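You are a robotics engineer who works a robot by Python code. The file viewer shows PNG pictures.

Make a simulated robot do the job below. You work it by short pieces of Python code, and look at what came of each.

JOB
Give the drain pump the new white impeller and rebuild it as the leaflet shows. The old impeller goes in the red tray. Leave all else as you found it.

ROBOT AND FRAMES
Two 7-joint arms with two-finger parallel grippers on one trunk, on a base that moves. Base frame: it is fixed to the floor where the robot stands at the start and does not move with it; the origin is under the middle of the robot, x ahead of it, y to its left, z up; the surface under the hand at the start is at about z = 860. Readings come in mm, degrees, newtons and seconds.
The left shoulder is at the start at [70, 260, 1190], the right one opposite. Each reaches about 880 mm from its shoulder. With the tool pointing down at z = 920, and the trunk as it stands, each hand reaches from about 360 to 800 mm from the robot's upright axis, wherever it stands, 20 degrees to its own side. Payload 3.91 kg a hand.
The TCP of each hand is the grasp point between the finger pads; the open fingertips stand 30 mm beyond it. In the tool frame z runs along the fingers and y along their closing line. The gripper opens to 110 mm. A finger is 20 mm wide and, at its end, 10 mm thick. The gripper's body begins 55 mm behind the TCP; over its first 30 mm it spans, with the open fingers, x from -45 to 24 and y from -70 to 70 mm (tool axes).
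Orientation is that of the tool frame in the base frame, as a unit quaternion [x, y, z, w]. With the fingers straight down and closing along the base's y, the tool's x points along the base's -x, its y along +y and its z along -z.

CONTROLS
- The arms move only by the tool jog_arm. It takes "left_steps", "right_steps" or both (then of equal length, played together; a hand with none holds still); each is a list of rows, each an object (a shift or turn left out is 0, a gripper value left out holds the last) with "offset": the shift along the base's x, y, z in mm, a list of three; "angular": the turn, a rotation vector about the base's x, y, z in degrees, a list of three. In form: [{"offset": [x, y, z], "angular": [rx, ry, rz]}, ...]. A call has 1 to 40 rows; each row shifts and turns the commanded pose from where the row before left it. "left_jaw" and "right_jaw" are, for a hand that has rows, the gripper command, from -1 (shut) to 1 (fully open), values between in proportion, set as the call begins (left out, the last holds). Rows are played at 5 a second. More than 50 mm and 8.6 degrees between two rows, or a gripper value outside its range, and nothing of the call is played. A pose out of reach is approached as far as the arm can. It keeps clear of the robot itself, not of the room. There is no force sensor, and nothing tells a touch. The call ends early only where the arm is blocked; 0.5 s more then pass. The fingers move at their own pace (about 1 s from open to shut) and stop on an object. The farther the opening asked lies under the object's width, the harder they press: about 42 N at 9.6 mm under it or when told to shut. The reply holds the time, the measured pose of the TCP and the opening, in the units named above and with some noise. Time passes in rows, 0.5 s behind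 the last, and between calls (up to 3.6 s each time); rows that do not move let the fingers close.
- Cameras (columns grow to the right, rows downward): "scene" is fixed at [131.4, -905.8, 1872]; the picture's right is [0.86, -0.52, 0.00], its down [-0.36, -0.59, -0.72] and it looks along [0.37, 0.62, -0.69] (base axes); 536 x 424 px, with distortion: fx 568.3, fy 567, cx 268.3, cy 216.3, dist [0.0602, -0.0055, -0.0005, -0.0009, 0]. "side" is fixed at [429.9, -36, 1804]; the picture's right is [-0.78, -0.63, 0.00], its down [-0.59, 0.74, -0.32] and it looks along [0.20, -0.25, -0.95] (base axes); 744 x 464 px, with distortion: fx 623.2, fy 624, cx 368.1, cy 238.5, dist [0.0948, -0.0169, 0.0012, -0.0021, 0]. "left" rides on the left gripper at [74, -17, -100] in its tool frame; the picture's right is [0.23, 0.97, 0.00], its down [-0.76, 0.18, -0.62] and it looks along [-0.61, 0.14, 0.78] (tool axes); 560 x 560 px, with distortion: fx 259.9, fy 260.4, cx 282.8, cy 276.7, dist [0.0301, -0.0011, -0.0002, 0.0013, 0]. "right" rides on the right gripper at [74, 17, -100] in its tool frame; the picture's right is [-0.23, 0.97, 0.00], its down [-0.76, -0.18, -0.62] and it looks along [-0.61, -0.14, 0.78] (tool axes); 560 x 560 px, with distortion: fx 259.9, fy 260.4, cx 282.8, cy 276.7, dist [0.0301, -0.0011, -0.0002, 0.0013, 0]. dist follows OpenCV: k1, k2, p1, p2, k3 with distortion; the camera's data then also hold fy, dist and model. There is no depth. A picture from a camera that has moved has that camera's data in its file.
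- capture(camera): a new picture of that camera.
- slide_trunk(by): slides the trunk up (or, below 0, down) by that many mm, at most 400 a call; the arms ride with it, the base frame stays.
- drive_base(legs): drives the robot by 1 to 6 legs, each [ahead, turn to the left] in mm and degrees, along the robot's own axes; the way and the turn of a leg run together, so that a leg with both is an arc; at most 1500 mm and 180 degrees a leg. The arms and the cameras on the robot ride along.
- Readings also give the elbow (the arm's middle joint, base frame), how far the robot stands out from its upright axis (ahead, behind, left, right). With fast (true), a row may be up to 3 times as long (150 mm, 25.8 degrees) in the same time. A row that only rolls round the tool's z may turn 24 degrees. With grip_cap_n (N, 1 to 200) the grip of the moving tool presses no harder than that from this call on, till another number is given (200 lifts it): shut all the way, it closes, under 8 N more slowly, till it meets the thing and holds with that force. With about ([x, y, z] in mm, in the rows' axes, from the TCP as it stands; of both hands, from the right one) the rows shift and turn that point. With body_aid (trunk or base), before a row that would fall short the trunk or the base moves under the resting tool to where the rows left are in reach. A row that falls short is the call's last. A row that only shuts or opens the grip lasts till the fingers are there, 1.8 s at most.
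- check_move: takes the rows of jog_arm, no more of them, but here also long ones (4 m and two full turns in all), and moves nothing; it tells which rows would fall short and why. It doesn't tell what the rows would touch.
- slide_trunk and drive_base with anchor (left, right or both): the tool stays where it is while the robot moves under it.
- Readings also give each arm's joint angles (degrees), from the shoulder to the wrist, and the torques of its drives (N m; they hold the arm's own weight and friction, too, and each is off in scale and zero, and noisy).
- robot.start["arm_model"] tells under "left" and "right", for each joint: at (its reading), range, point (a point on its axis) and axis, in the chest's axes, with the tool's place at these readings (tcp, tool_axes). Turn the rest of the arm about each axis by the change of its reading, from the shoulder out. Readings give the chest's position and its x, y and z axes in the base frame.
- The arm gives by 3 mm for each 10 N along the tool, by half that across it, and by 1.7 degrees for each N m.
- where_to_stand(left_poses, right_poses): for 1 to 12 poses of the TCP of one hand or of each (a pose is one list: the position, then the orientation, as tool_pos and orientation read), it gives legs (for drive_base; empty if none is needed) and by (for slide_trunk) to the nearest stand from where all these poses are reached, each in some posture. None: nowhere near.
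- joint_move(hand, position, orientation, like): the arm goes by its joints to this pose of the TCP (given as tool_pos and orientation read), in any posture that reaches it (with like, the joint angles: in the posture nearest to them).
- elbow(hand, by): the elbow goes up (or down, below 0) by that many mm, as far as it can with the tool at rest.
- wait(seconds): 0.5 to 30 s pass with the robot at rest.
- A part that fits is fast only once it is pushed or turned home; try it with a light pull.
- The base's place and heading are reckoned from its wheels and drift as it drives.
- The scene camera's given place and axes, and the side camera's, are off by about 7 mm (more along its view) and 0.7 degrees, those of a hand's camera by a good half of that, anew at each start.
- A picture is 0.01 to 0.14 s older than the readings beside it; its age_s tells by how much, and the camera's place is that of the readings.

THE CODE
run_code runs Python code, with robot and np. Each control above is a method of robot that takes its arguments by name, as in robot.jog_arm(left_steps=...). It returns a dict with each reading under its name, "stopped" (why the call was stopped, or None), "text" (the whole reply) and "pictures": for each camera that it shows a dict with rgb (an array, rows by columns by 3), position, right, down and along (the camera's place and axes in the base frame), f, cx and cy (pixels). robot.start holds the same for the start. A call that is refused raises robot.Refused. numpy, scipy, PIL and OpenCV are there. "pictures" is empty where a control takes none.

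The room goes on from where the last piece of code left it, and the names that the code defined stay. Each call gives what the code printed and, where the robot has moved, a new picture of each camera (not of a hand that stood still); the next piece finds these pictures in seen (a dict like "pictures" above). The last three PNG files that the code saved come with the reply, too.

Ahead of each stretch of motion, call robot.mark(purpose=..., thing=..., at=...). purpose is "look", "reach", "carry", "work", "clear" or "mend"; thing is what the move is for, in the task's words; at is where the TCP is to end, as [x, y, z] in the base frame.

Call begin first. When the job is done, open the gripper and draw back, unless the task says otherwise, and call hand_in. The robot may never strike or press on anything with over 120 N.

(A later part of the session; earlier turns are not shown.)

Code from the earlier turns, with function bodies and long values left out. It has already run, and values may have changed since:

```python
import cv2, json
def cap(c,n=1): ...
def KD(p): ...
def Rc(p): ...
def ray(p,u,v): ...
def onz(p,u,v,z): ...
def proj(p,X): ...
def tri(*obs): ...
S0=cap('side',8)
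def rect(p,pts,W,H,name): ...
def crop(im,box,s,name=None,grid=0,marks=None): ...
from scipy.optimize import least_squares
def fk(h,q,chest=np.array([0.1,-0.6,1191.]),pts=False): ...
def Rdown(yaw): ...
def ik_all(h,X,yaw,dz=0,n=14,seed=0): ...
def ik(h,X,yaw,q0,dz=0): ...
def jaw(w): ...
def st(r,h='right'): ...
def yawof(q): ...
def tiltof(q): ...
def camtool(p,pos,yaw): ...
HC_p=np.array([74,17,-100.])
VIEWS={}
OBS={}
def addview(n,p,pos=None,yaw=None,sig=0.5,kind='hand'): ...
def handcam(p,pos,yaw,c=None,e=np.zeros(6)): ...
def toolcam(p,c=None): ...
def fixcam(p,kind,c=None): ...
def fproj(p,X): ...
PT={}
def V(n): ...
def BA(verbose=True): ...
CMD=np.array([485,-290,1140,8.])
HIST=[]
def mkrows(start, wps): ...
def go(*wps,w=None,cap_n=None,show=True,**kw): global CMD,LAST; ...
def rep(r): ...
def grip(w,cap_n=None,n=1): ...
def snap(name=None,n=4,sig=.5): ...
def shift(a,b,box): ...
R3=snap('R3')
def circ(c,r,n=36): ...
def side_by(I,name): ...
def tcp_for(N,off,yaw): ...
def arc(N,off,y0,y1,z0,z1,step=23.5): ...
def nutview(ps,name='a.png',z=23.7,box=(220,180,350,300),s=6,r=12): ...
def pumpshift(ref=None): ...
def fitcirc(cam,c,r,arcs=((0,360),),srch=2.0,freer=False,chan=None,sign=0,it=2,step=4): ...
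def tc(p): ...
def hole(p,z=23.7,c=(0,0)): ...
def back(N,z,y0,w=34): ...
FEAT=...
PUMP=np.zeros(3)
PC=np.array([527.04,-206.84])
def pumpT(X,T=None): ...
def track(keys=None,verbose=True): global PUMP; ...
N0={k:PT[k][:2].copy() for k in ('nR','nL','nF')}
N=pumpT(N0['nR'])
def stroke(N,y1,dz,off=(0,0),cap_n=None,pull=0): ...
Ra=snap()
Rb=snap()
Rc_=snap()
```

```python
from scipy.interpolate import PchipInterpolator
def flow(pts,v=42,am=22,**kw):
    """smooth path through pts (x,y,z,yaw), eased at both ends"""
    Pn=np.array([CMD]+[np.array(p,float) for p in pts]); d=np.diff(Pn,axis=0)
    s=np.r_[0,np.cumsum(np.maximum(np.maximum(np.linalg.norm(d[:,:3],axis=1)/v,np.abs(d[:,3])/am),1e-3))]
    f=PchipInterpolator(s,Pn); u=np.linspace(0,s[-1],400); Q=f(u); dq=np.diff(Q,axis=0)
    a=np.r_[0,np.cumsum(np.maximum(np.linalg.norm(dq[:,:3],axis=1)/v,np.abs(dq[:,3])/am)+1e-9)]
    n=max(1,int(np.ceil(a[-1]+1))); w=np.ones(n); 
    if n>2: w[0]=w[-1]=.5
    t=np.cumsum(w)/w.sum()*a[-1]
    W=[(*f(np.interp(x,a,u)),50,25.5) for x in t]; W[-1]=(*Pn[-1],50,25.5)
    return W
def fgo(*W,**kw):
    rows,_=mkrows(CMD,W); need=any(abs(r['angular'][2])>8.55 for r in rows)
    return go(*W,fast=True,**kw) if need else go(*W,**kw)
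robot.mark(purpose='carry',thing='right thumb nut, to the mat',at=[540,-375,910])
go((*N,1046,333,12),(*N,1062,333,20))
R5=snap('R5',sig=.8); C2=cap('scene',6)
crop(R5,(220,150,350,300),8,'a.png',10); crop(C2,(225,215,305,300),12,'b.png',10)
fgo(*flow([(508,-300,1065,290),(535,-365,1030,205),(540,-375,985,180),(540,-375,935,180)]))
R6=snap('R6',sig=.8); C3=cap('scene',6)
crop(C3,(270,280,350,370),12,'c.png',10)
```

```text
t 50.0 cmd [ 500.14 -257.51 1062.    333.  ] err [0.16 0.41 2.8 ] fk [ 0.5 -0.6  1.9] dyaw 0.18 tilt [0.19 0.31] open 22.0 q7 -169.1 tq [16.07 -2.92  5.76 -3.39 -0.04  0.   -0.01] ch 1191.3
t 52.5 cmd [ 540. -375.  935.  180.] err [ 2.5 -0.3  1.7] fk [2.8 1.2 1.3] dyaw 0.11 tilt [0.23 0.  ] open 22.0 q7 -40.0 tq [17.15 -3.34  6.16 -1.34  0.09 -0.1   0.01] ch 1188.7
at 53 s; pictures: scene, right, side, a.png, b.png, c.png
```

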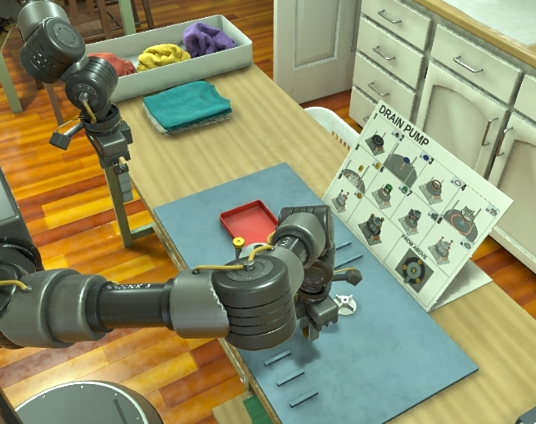

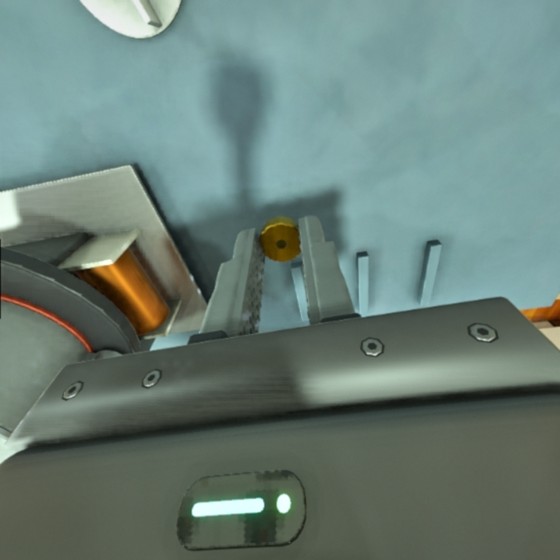

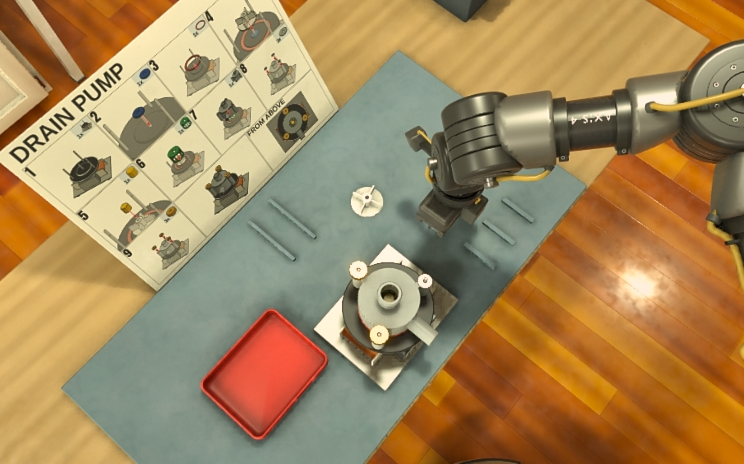

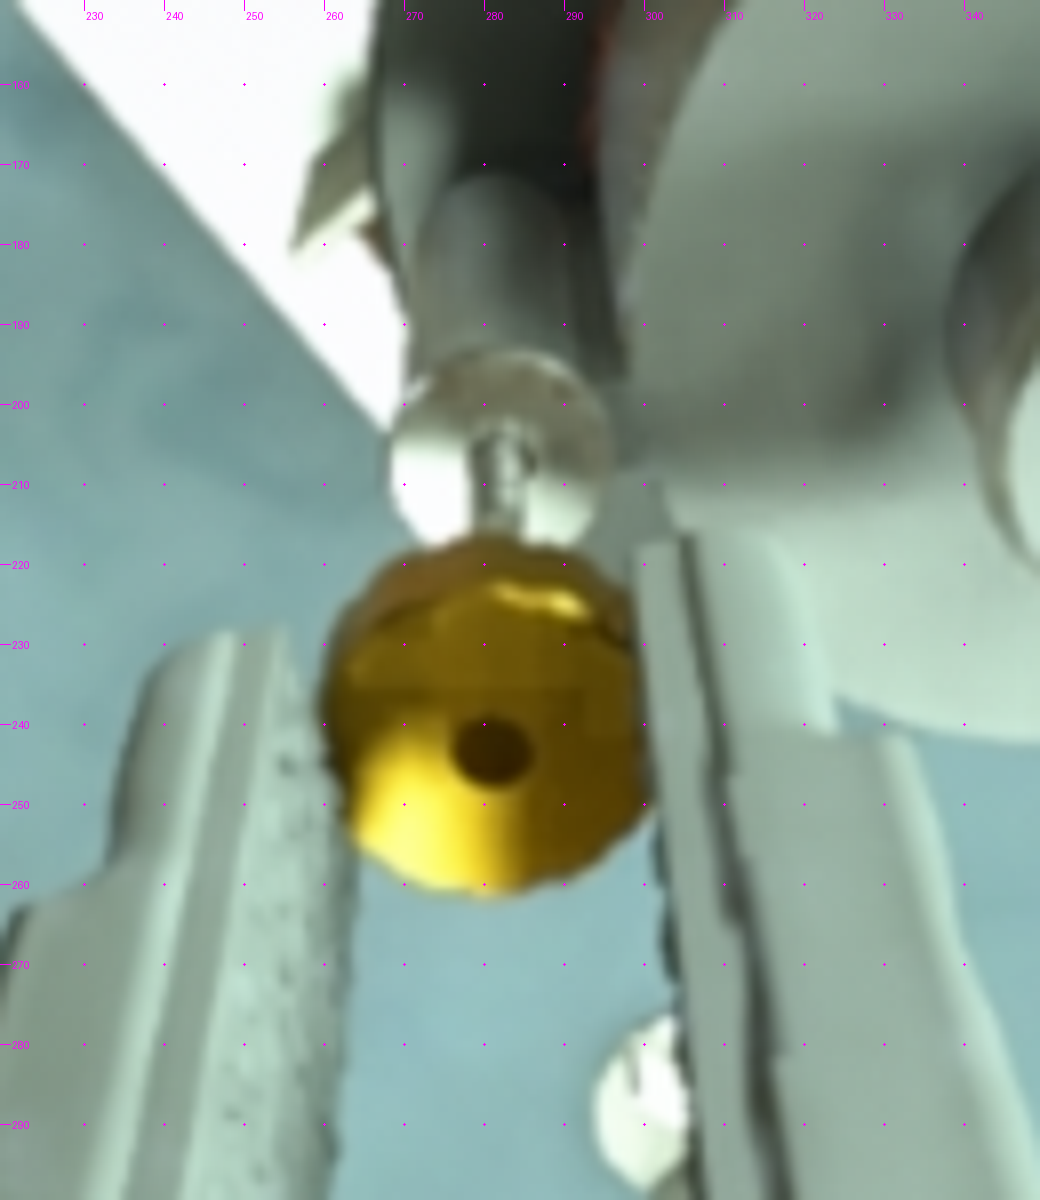

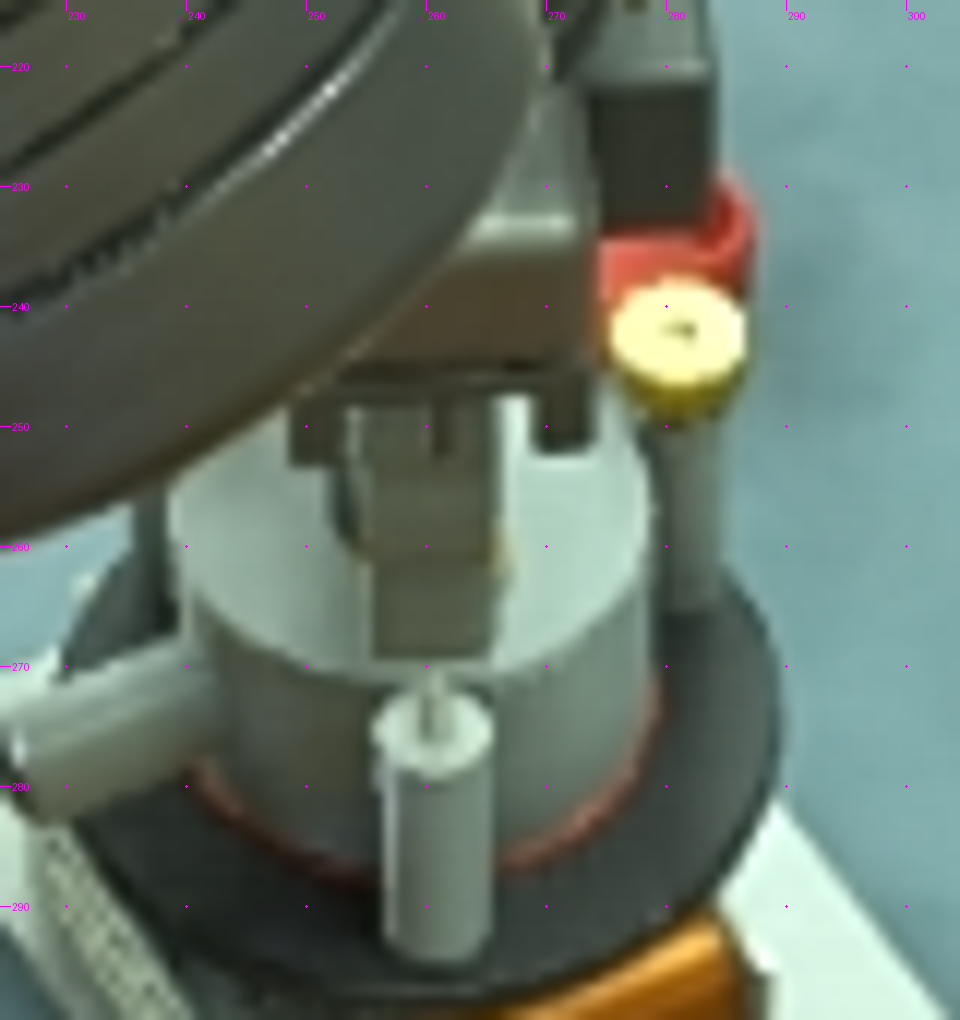

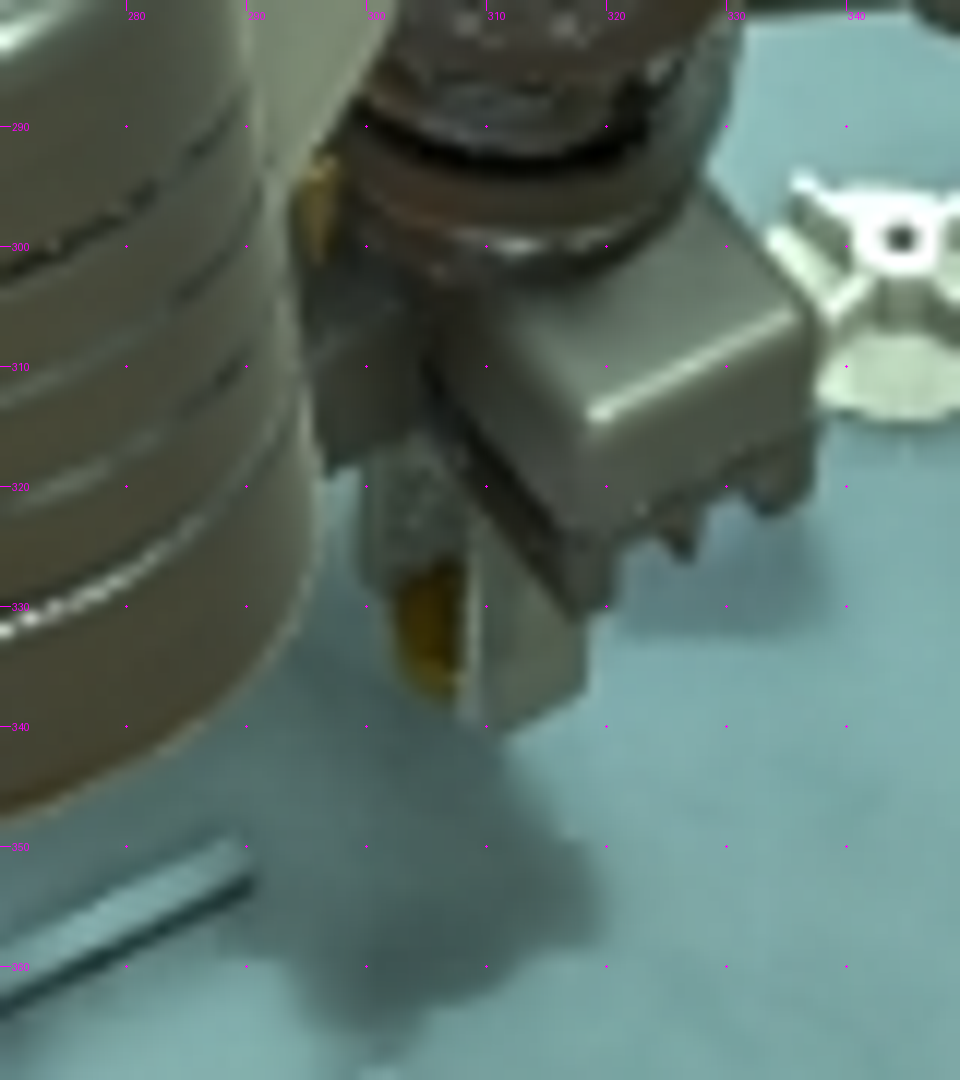

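```python
def zon(cam,uv,xy):
    s=least_squares(lambda z:fproj(cam,[xy[0],xy[1],z[0]])[0]-uv,[990.]); return s.x[0].round(2),s.fun.round(2)
cs=fixcam(C2,'scene')
print('washer',zon(cs,(260.6,275.3),N),'stud top',zon(cs,(260.6,271.2),N),'nutF top',zon(cs,(281,242.2),pumpT(N0['nF'])))
print('washer in hand view',zon(handcam(VIEWS['R5']['p'],[*N,1064],333),(282,206.2),N))
def est(r=None):
    r=r or LAST; q=np.array(r['right_joint angles']); x,R=fk('right',q,np.array(r['chest position']))
    p=cap('right',1); M=Rdown(CMD[3]).as_matrix(); c=p['position']-M@HC_p
    return np.array([np.array(r['right_tool_pos']),x,c])-CMD[:3]
print(est())
for c,r in HIST: print(c,np.array(r['right_tool_pos'])-c[:3],(fk('right',np.array(r['right_joint angles']),np.array(r['chest position']))[0]-c[:3]).round(1),'L',r['left_tool_pos'],r['chest position'])
crop(R6,(270,220,470,330),7,'a.png',10,marks=fproj(R6,np.array([PT[k] for k in PT if k[0]=='r'])))
crop(R6,(60,0,260,260),5,'b.png',10,marks=fproj(R6,np.array([[*pumpT(PT['pfr']),881.3]])))
crop(R3,(0,120,180,220),8,'c.png',10)
```

```text
washer (np.float64(992.24), array([-0.06,  0.  ])) stud top (np.float64(1004.89), array([-0.12,  0.  ])) nutF top (np.float64(1004.81), array([0.23, 0.  ]))
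washer in hand view (np.float64(988.94), array([-1.21, -0.01]))
[[ 2.5  -0.3   1.7 ]
 [ 2.84  1.16  1.28]
 [ 3.1   1.    2.9 ]]
[ 499.9 -255.5 1050.     2. ] [ 1.2 -1.2 -1.1] [ 0.2 -0.1 -0.4] L [317.1, -10.7, 1170.1] [0.5, 0.3, 1189.2]
[ 499.3 -253.6 1028.     2. ] [0.1 0.4 0.5] [-1.   1.4  0.9] L [316.7, -10.7, 1170.2] [0.0, 0.2, 1189.2]
[ 499.3 -254.3 1028.     2. ] [-1.  -0.8  0.3] [-1.2  0.7 -0.5] L [316.7, -10.7, 1170.2] [0.1, 0.3, 1189.2]
[ 499.3 -254.3 1028.     2. ] [-0.9 -0.8 -0.3] [-0.7  0.5 -0.1] L [316.3, -11.8, 1171.4] [0.1, 0.2, 1189.4]
[ 499.3 -254.3 1028.4   96. ] [ 0.9 -2.4 -0.7] [-0.2 -2.5  0.2] L [316.1, -12.6, 1169.2] [0.2, -0.9, 1190.6]
[ 498.31 -254.08 1030.4   331.  ] [-0.61  0.38 -2.2 ] [-0.2  1.6 -0.8] L [317.0, -12.6, 1170.0] [1.3, 0.3, 1192.1]
[ 499.3 -255.  1029.   331. ] [ 0.2  0.4 -0.5] [0.7 0.7 1.5] L [316.9, -12.7, 1170.1] [1.1, 0.3, 1192.3]
[ 499.3 -255.  1029.     0. ] [ 0.3  2.1 -1. ] [0.3 1.1 0.8] L [316.7, -12.8, 1170.0] [1.0, 0.2, 1191.7]
[ 499.3 -255.  1029.     0. ] [-0.8  0.2 -0.4] [-1.   0.4  0.4] L [315.6, -11.4, 1170.1] [-0.5, -0.5, 1190.6]
[ 499.3 -255.  1031.5  333. ] [-0.3  0.4 -0.8] [-1.1  0.2 -2.4] L [316.8, -12.0, 1169.4] [0.3, -0.1, 1189.2]
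[ 499.3 -255.  1029.8    0. ] [-0.9 -0.2  0. ] [-0.9 -0.9 -0.4] L [316.3, -12.2, 1169.6] [-0.2, -0.6, 1189.4]
[ 499.3 -255.  1032.5  333. ] [ 0.  -0.7 -1.8] [ 0.4 -0.5 -0.8] L [316.6, -12.3, 1169.6] [1.0, -1.0, 1190.0]
[ 499.3 -255.  1029.     0. ] [-0.4 -1.2  0.9] [-1.1 -1.3  0.7] L [315.1, -11.2, 1170.9] [0.5, -0.8, 1189.5]
[ 499.3 -255.  1031.7  333. ] [ 1.  -1.1 -2.4] [ 0.  -1.2 -1.1] L [316.1, -11.5, 1170.9] [0.2, -0.4, 1189.8]
[ 500.14 -257.51 1030.      0.  ] [-1.54  0.91  2.4 ] [-2.2  1.6  0.3] L [317.4, -10.7, 1169.8] [-0.9, 0.7, 1187.4]
[ 500.14 -257.51 1032.65  333.  ] [-0.84 -0.29  0.25] [0.3 1.9 1.6] L [316.8, -11.0, 1170.8] [1.1, 0.4, 1190.1]
[ 500.14 -257.51 1035.5   333.  ] [-0.04  0.91  1.5 ] [-0.   1.4  0.8] L [316.4, -10.9, 1171.0] [0.6, 0.5, 1190.2]
[ 500.14 -257.51 1062.    333.  ] [0.16 0.41 2.8 ] [ 0.5 -0.6  1.9] L [315.7, -11.0, 1170.9] [0.3, -0.6, 1191.3]
[ 540. -375.  935.  180.] [ 2.5 -0.3  1.7] [2.8 1.2 1.3] L [315.9, -11.3, 1170.9] [0.4, 0.3, 1188.7]
at 53 s; pictures: a.png, b.png, c.png
```

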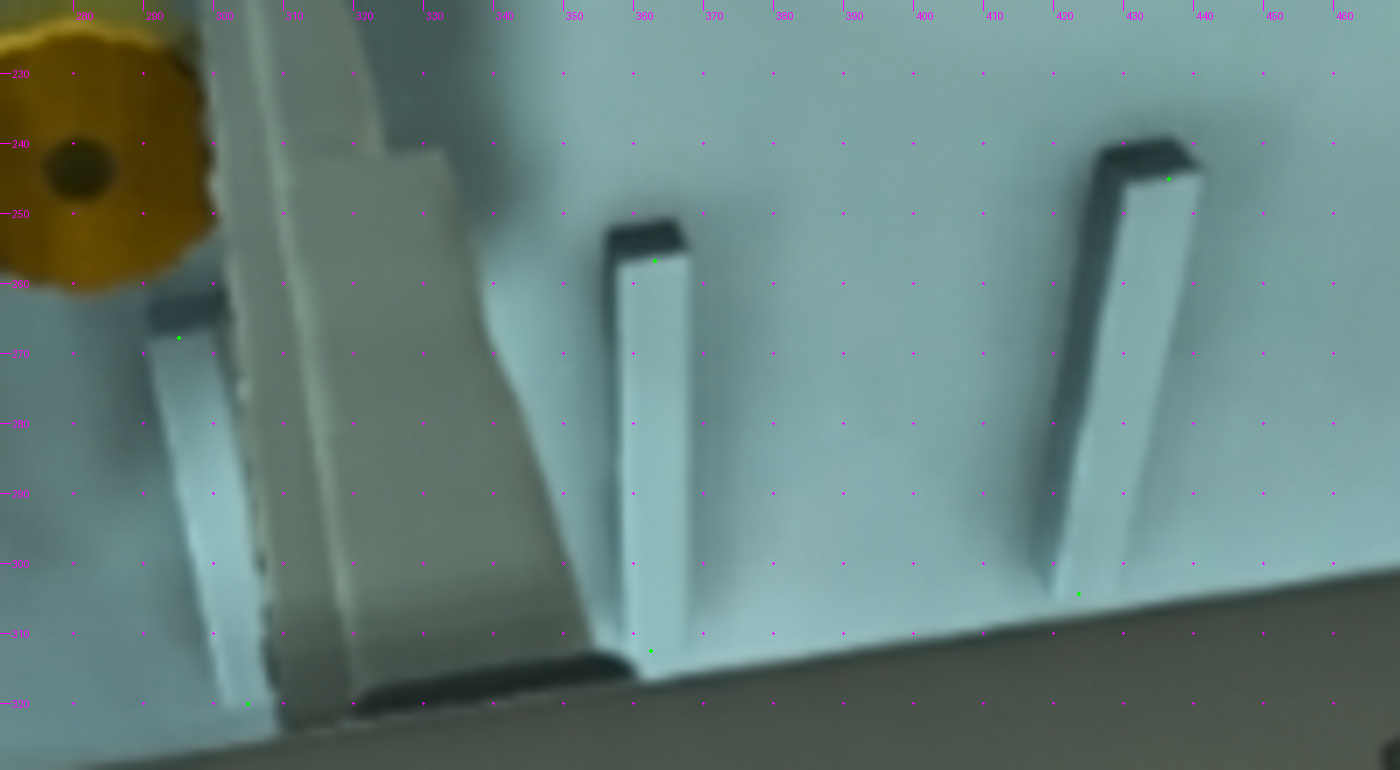

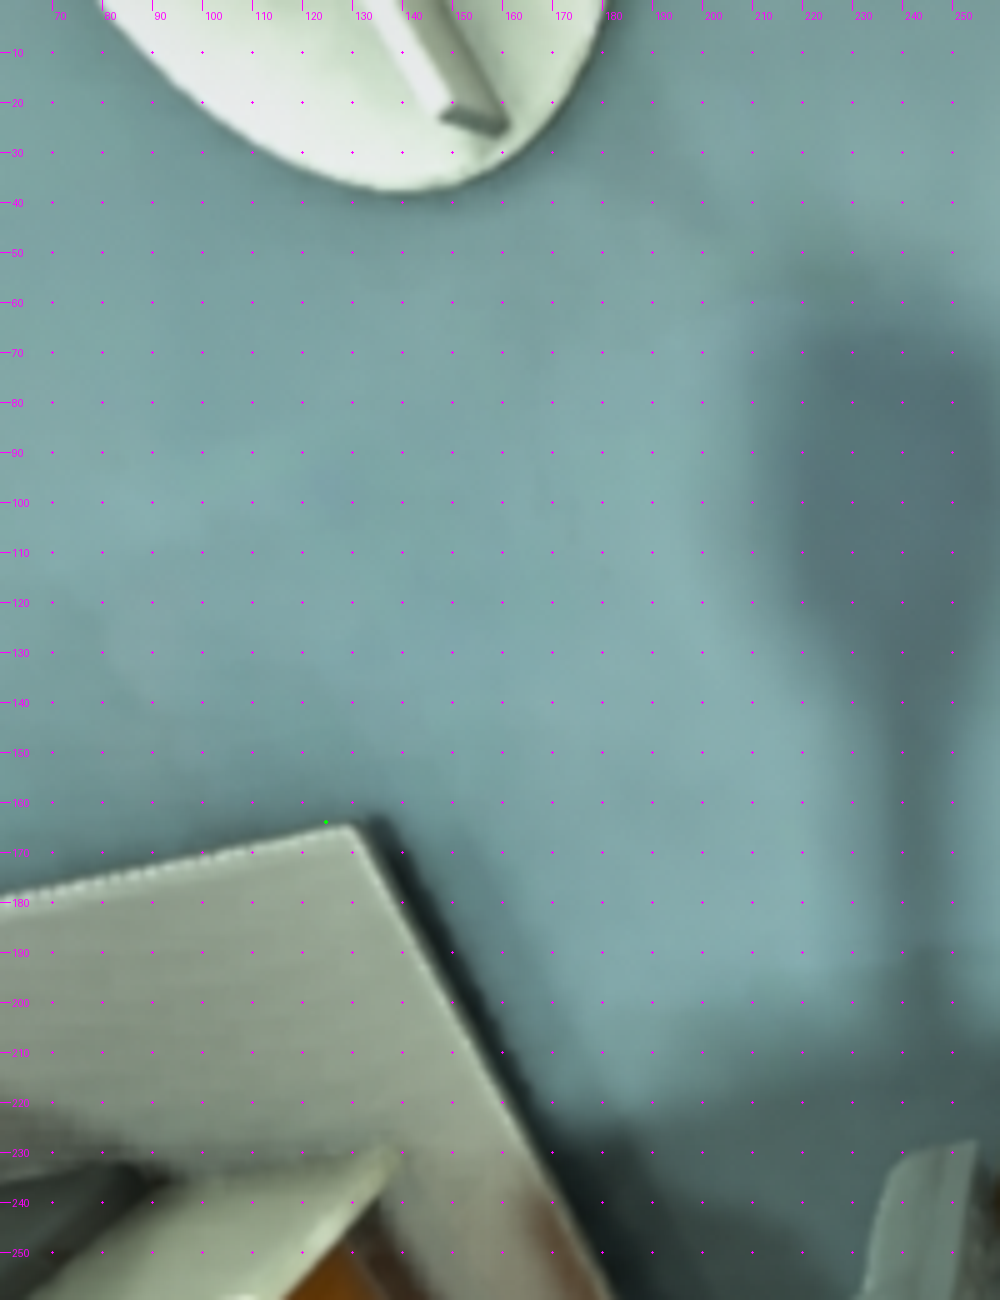

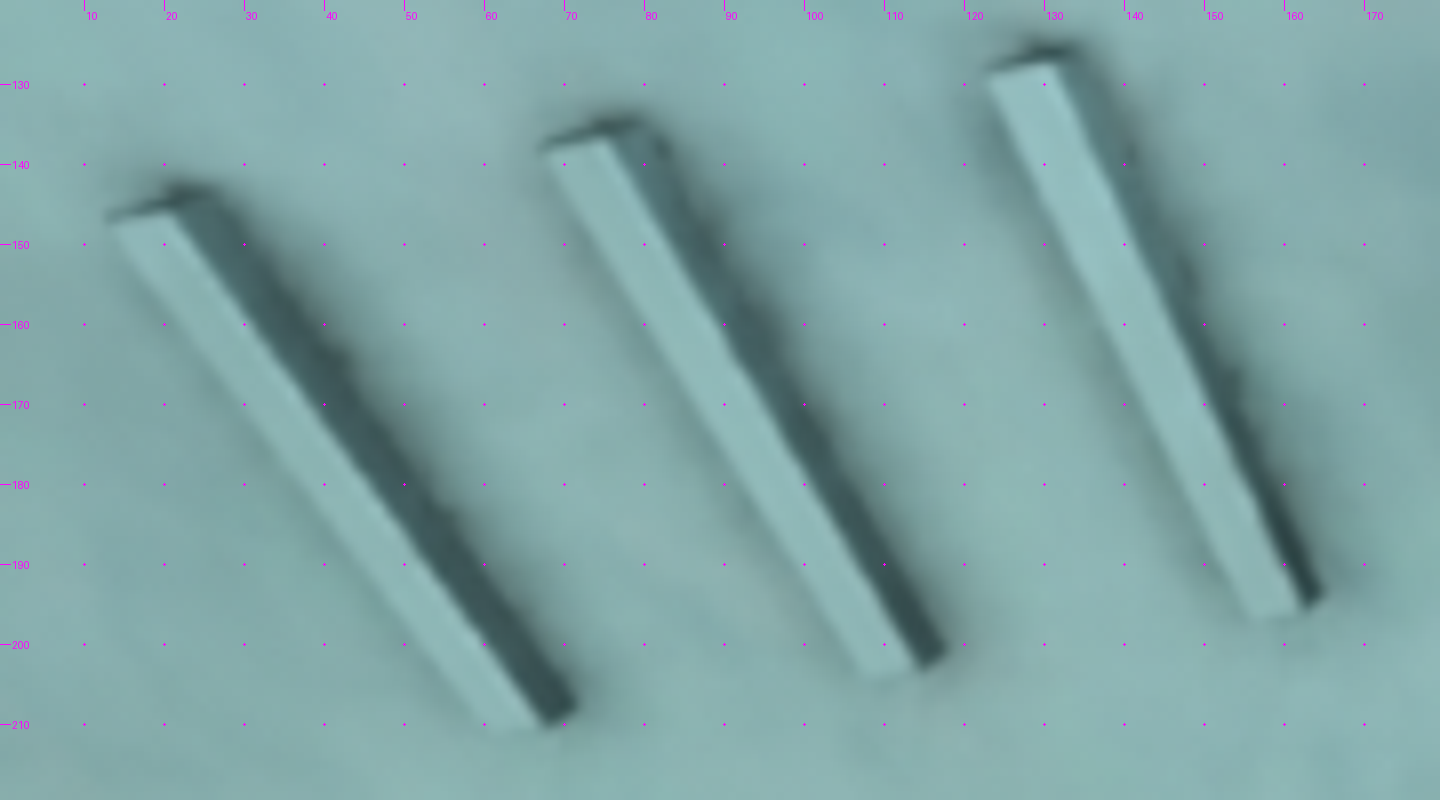

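```python
def meas():
    return CMD[:3]+est().mean(0)
def snap(name=None,n=4,sig=.6):
    p=cap('right',n); pos=meas()
    dy=(yawof(LAST['right_orientation'])-CMD[3]+180)%360-180
    if name: addview(name,p,pos,CMD[3]+dy,sig)
    q=handcam(p,pos,CMD[3]+dy); q['tcp']=pos; q['yaw']=CMD[3]+dy; return q
VIEWS['R6']['pos']=meas(); VIEWS['R6']['sig']=.6; VIEWS['R6']['yaw']=180.1
VIEWS['R5']['pos']=np.array([500.4,-257.5,1064.2])
OBS['R6'].update(r1f=(295.3,267.3,.7),r2f=(362.7,256.2,.5),r3f=(435.7,245,.5),r3n=(425,304.5,1.))
BA()
cam=V('R6'); print(zon(cam,(361.2,251.5),PT['r2f']),zon(cam,(432,240),PT['r3f']))
print(onz(cam,357.7,257,PT['r2f'][2]),onz(cam,367.7,255.5,PT['r2f'][2]))
print(onz(cam,130.3,164.3,881.3),pumpT(PT['pfr']))
```

```text
S None {}
C None {'r3f': [0.1, -1.1]}
R0 [ 0.25  0.09 -0.07  0.02 -0.01 -0.03] {}
R1 [-0.03  1.04  0.57  0.07 -0.02  0.03] {}
R2 [ 0.54 -1.09 -1.33 -0.03 -0.    0.03] {}
R3 [-0.56  0.42  0.69 -0.02  0.03  0.1 ] {'r2f': [0.6, -0.2], 'r3n': [-0.6, 0.1]}
R4 [ 0.62 -0.12 -0.04 -0.01 -0.01 -0.06] {'pfr': [-0.9, 0.6], 'pnr': [-0.8, -0.2]}
R6 [-0.46 -0.14 -0.06  0.01 -0.   -0.03] {'r3n': [-1.8, -0.8]}
tool [[0.2, 0.2], [-0.1, -0.4], [-0.1, -0.5], [0.2, 0.3], [0.2, 0.2], [-0.5, -0.4], [0.3, 1.3]]
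{'hand': array([-1.67,  0.59,  0.73, -0.21,  0.2 , -0.19]), 'side': array([-3.48, -1.52,  4.2 , -0.04,  0.24, -0.09]), 'scene': array([-1.8 , -0.39,  1.87, -0.16,  0.16,  0.04])} sd hand [0.39 0.39 0.47 0.1  0.11 0.15]
imp [ 664.32 -335.39  891.14] [0.88 0.61 1.22]
inl [ 524.62 -205.89 1014.13] [0.71 0.63 1.22]
nF [ 578.81 -208.34 1004.01] [0.74 0.72 0.79]
nL [ 503.37 -156.62 1004.02] [0.61 0.67 0.79]
nR [ 500.09 -254.56 1004.03] [0.47 0.43 0.77]
pfr [ 591.62 -296.36  880.63] [0.67 0.51 1.05]
pnl [ 458.29 -116.84  880.6 ] [0.67 0.81 1.06]
pnr [ 452.72 -291.66  880.59] [0.46 0.44 1.04]
r1f [ 498.55 -376.09  876.6 ] [0.52 0.48 0.89]
r1n [ 440.21 -373.52  876.59] [0.53 0.52 0.89]
r2f [ 497.09 -426.02  876.59] [0.57 0.53 0.89]
r2n [ 438.51 -423.44  876.6 ] [0.59 0.59 0.89]
r3f [ 495.4  -476.01  876.57] [0.63 0.62 0.89]
r3n [ 437.04 -473.39  876.58] [0.68 0.7  0.89]
(np.float64(870.07), array([-0.36,  0.16])) (np.float64(870.19), array([-0.46,  0.41]))
[ 497.5  -422.26  876.59] [ 497.19 -429.42  876.59]
[ 592.64 -299.79  881.3 ] [ 592.34 -298.41]
at 53 s; pictures: none, as the robot has not moved
```

```python
go((540,-375,915,180,20),(540,-375,906,180,5))
print(est()); Ra=snap(); print(hole(Ra)); nutview([R6,Ra])
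```

```text
t 53.5 cmd [ 540. -375.  906.  180.] err [1.8 0.4 2.1] fk [1.4 0.5 1.8] dyaw 0.23 tilt [0.34 0.  ] open 22.0 q7 -40.4 tq [15.13 -2.79  5.71 -1.76  0.16 -0.19  0.04] ch 1189.2
[[1.8  0.4  2.1 ]
 [1.38 0.45 1.84]
 [1.6  0.2  3.9 ]]
(array([ 0.31,  0.37, 23.7 ]), 2.79, 0.05, 90)
at 54 s; pictures: scene, right, side, a.png
```

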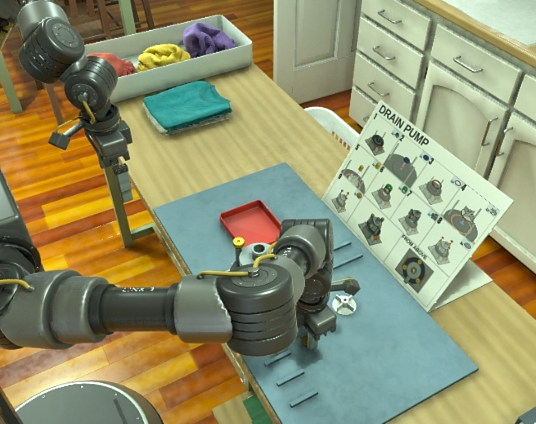

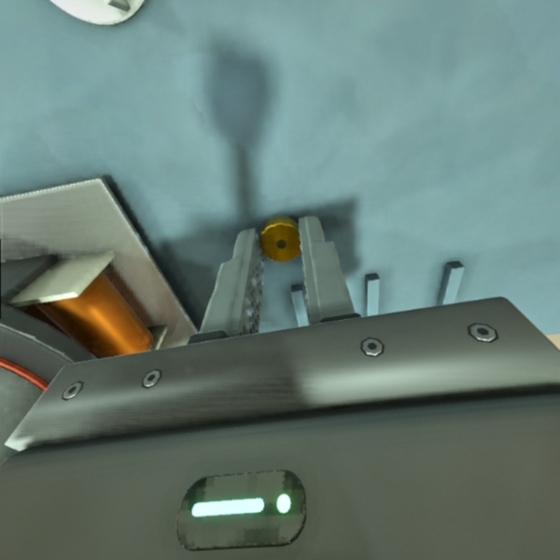

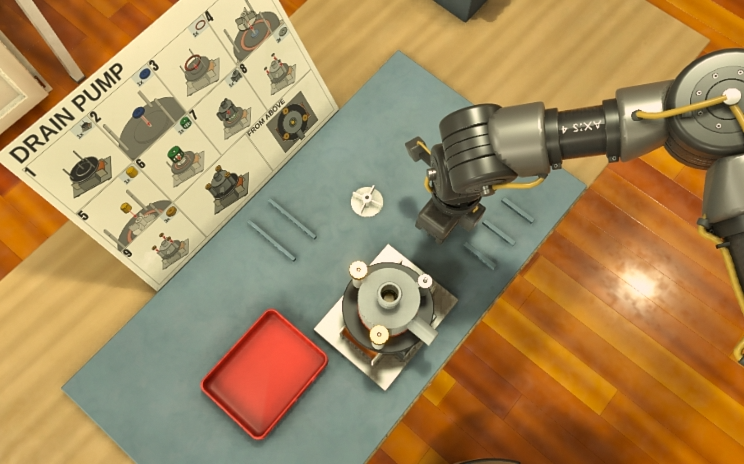

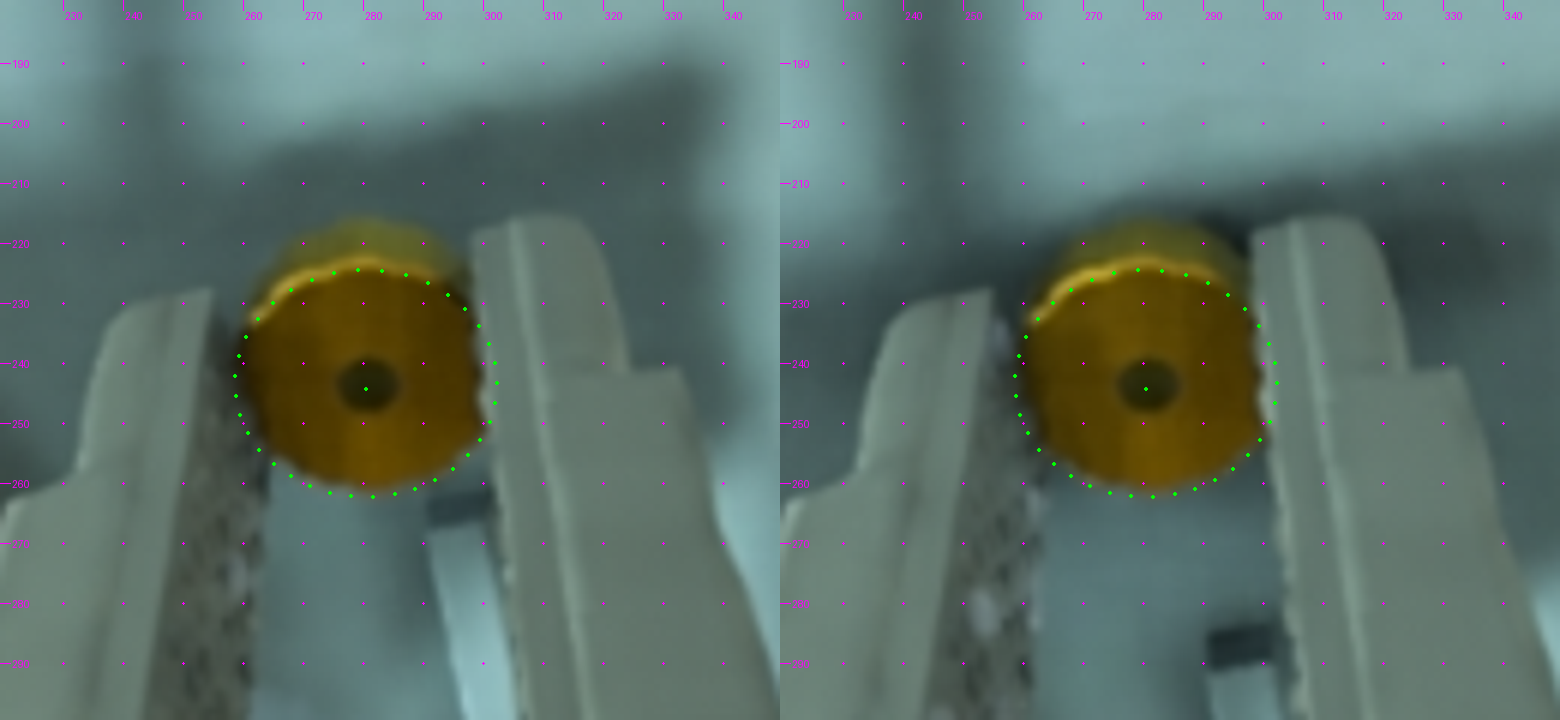

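```python
robot.mark(purpose='clear',thing='right thumb nut',at=[540,-375,940])
grip(38); Rb=snap(); print(hole(Rb)); PARK={'nR':(Rb['tcp'][:2].copy())}
track(); N0={k:PT[k][:2].copy() for k in ('nR','nL','nF')}
N=pumpT(N0['nL']); print(N)
robot.mark(purpose='reach',thing='left thumb nut',at=[*N,1028])
fgo(*flow([(540,-375,950,178),(536,-360,1040,140),(520,-270,1085,70),(N[0]-1,N[1]-3,1072,14),(N[0]-1,N[1],1045,9)]))
Ra=snap(); z=Ra['tcp'][2]-1004; print(Ra['tcp'],hole(Ra,z)); nutview([Ra],z=z); nutview([Rb],'b.png'); track()
```

```text
t 54.3 cmd [ 540. -375.  906.  180.] err [ 1.8 -0.5  1. ] fk [ 2.2  0.3 -0. ] dyaw 0.23 tilt [0.23 0.  ] open 38.1 q7 -40.3 tq [17.53 -2.04  6.15 -0.94 -0.07 -0.13  0.02] ch 1189.0
(array([-1.33, -0.21, 23.7 ]), 2.88, 0.03, 90)
pump [-0.13 -2.55  0.4 ] ['nF', 'nL', 'pfl', 'pnl', 'pfr'] res 0.1
[ 502.89 -159.34]
t 57.1 cmd [ 501.89 -159.34 1045.      9.  ] err [0.31 2.34 0.9 ] fk [ 0.7  2.2 -0.5] dyaw 0.06 tilt [-0.03  0.34] open 38.1 q7 164.9 tq [16.82  0.47  5.87 -2.35  0.07 -0.02  0.  ] ch 1188.5
[ 503.16 -157.04 1044.99] (array([-0.68, -1.67, 40.99]), 2.48, 0.08, 90)
pump not tracked ['pfl']
at 57 s; pictures: scene, right, side, a.png, b.png
```

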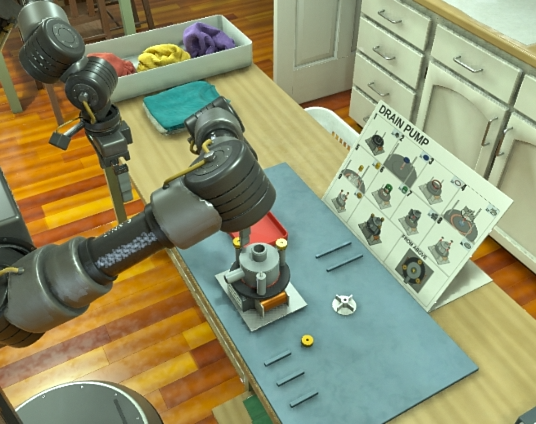

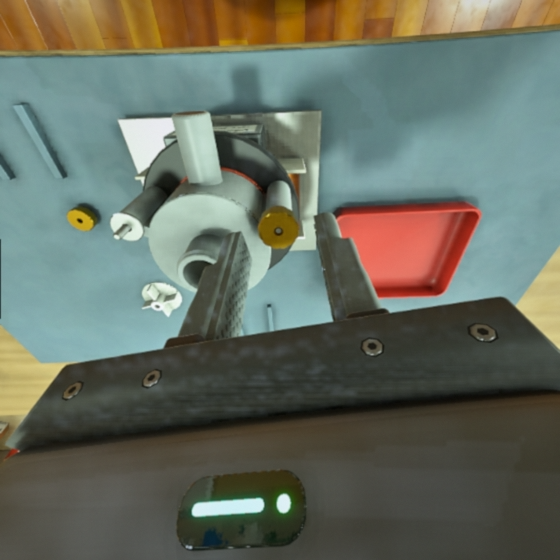

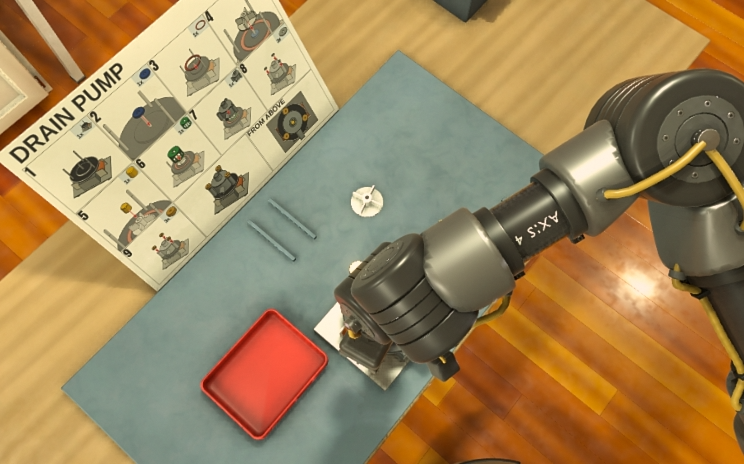

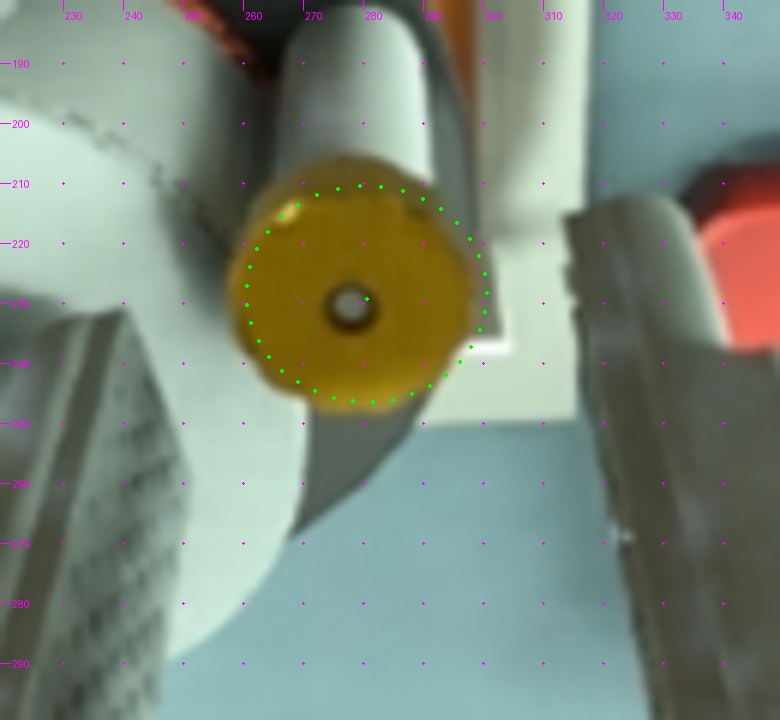

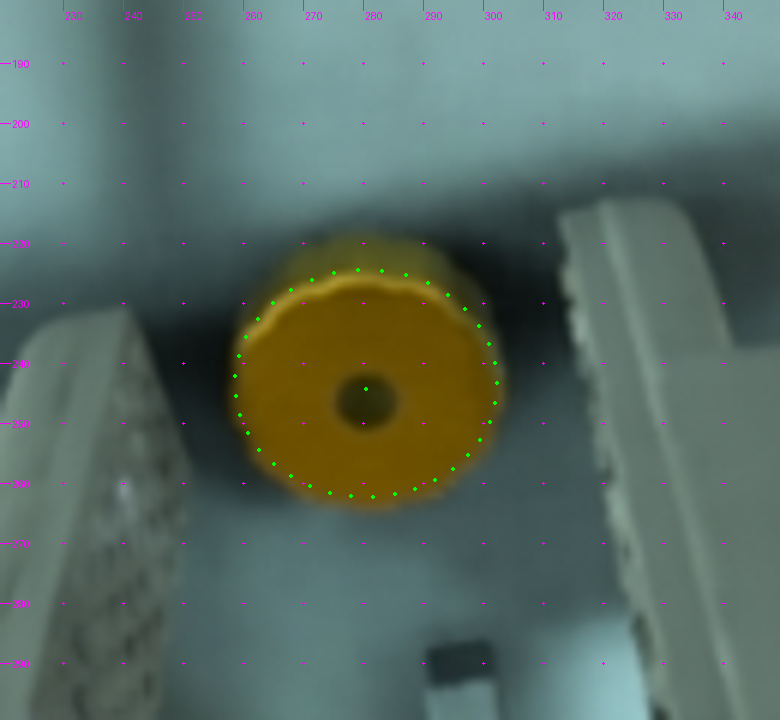

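```python
def off_base(o,yaw=None): return (Rdown(CMD[3] if yaw is None else yaw).as_matrix()@np.array([o[0],o[1],0]))[:2]
go((503.0,-159.9,1035,8,12),(503.0,-159.9,1027.5,7,8))
Ra=snap(); z=Ra['tcp'][2]-1004; h=hole(Ra,z); print(Ra['tcp'],h,Ra['tcp'][:2]+off_base(h[0])); nutview([Ra],z=z)
```

```text
t 57.9 cmd [ 503.  -159.9 1027.5    7. ] err [-0.4  0.8  0. ] fk [ 0.2  1.  -0. ] dyaw 0.34 tilt [ 0.24 -0.1 ] open 38.1 q7 167.2 tq [17.33  0.73  6.4  -2.36  0.02 -0.08  0.  ] ch 1188.5
[ 503.02 -158.92 1027.79] (array([-0.  , -0.54, 23.79]), 2.52, 0.1, 90) [ 503.09 -159.46]
at 58 s; pictures: scene, right, side, a.png
```

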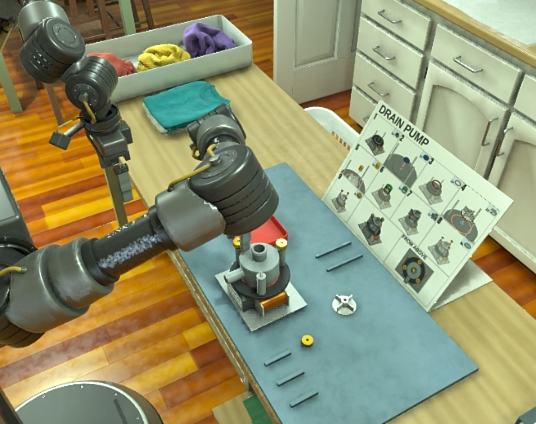

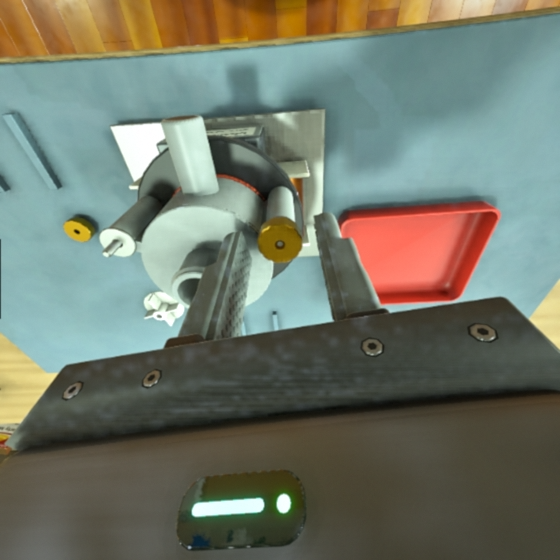

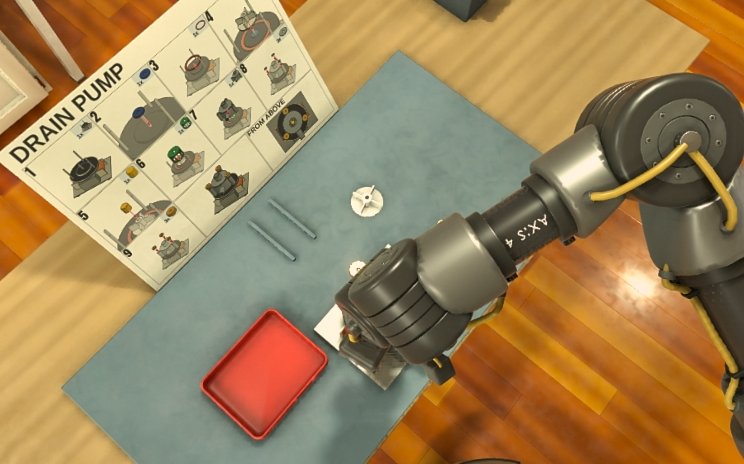

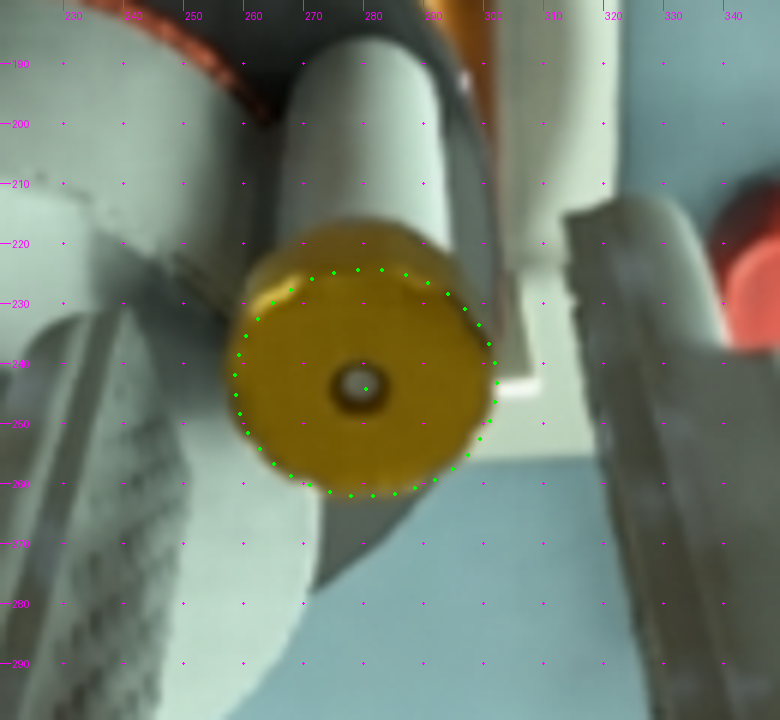

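```python
def unscrew(N,y0,y1,n,ztop=1004.0,k0=0):
    N=np.array(N,float); ims=[]
    for k in range(k0,n):
        if k>0 or k0>0:
            back(N,ztop+23.3+.65*k,y0,w=33)
            Ra=snap(n=2); z=Ra['tcp'][2]-(ztop+.65*k); h=hole(Ra,z); Nn=Ra['tcp'][:2]+off_base(h[0]); print(' k',k,h[0],h[1:],Nn)
            if h[2]<.2 and np.linalg.norm(Nn-N)<3.5: N=N+.5*(Nn-N)
            else: raise RuntimeError('check')
        stroke(N,y1,.6,pull=2.5 if k==n-1 else 0)
        ims.append(snap(n=2))
    return N,ims
robot.mark(purpose='work',thing='left thumb nut',at=[503,-159.5,1033])
N,ims=unscrew([503.0,-159.6],7,341,5)
nutview(ims[-3:],s=4)
```

```text
t 62.0 cmd [ 503.  -159.6 1028.1  341. ] err [ 0.   0.2 -0.1] fk [ 0.7  0.1 -0.1] dyaw 0.36 tilt [0.04 0.23] open 22.0 q7 -163.2 tq [16.33  0.33  4.19 -1.75 -0.75  0.35 -0.02] ch 1189.2
 k 1 [-0.41 -0.06 21.94] (2.65, 0.07, 90) [ 503.36 -159.1 ]
t 69.9 cmd [ 503.18 -159.35 1028.55  341.  ] err [-0.48 -0.05 -0.55] fk [-1.9  1.7 -1.6] dyaw 0.58 tilt [-0.23  0.04] open 23.6 q7 -162.9 tq [17.44  1.9   4.19 -4.24 -0.75 -0.68  0.04] ch 1190.0
 k 2 [-0.73  0.58 23.33] (2.69, 0.09, 90) [ 504.53 -158.9 ]
t 78.1 cmd [ 503.85 -159.12 1029.2   341.  ] err [-1.35  1.52 -0.9 ] fk [-1.2  0.6 -0.9] dyaw 0.47 tilt [-0.09  0.13] open 22.1 q7 -163.0 tq [17.18 -0.18  4.01 -4.73 -0.35 -0.43 -0.05] ch 1189.3
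 k 3 [ 0.63 -0.07 21.25] (2.7, 0.05, 90) [ 503.67 -158.18]
t 86.0 cmd [ 503.76 -158.65 1029.85  341.  ] err [-0.06 -1.45 -1.65] fk [ 0.3 -2.6 -1.2] dyaw 0.24 tilt [-0.02 -0.11] open 23.5 q7 -163.1 tq [15.92 -0.41  5.83 -2.55  0.3   0.34  0.06] ch 1190.4
 k 4 [ 0.19 -0.1  21.88] (2.72, 0.05, 90) [ 503.88 -158.99]
t 94.1 cmd [ 503.82 -158.82 1033.    341.  ] err [-0.22 -0.48 -3.3 ] fk [-1.2 -1.4 -3.3] dyaw 0.24 tilt [ 0.11 -0.02] open 22.2 q7 -163.1 tq [16.74  0.3   5.54 -3.57 -0.01  0.02  0.06] ch 1189.1
at 94 s; pictures: scene, right, side, a.png
```

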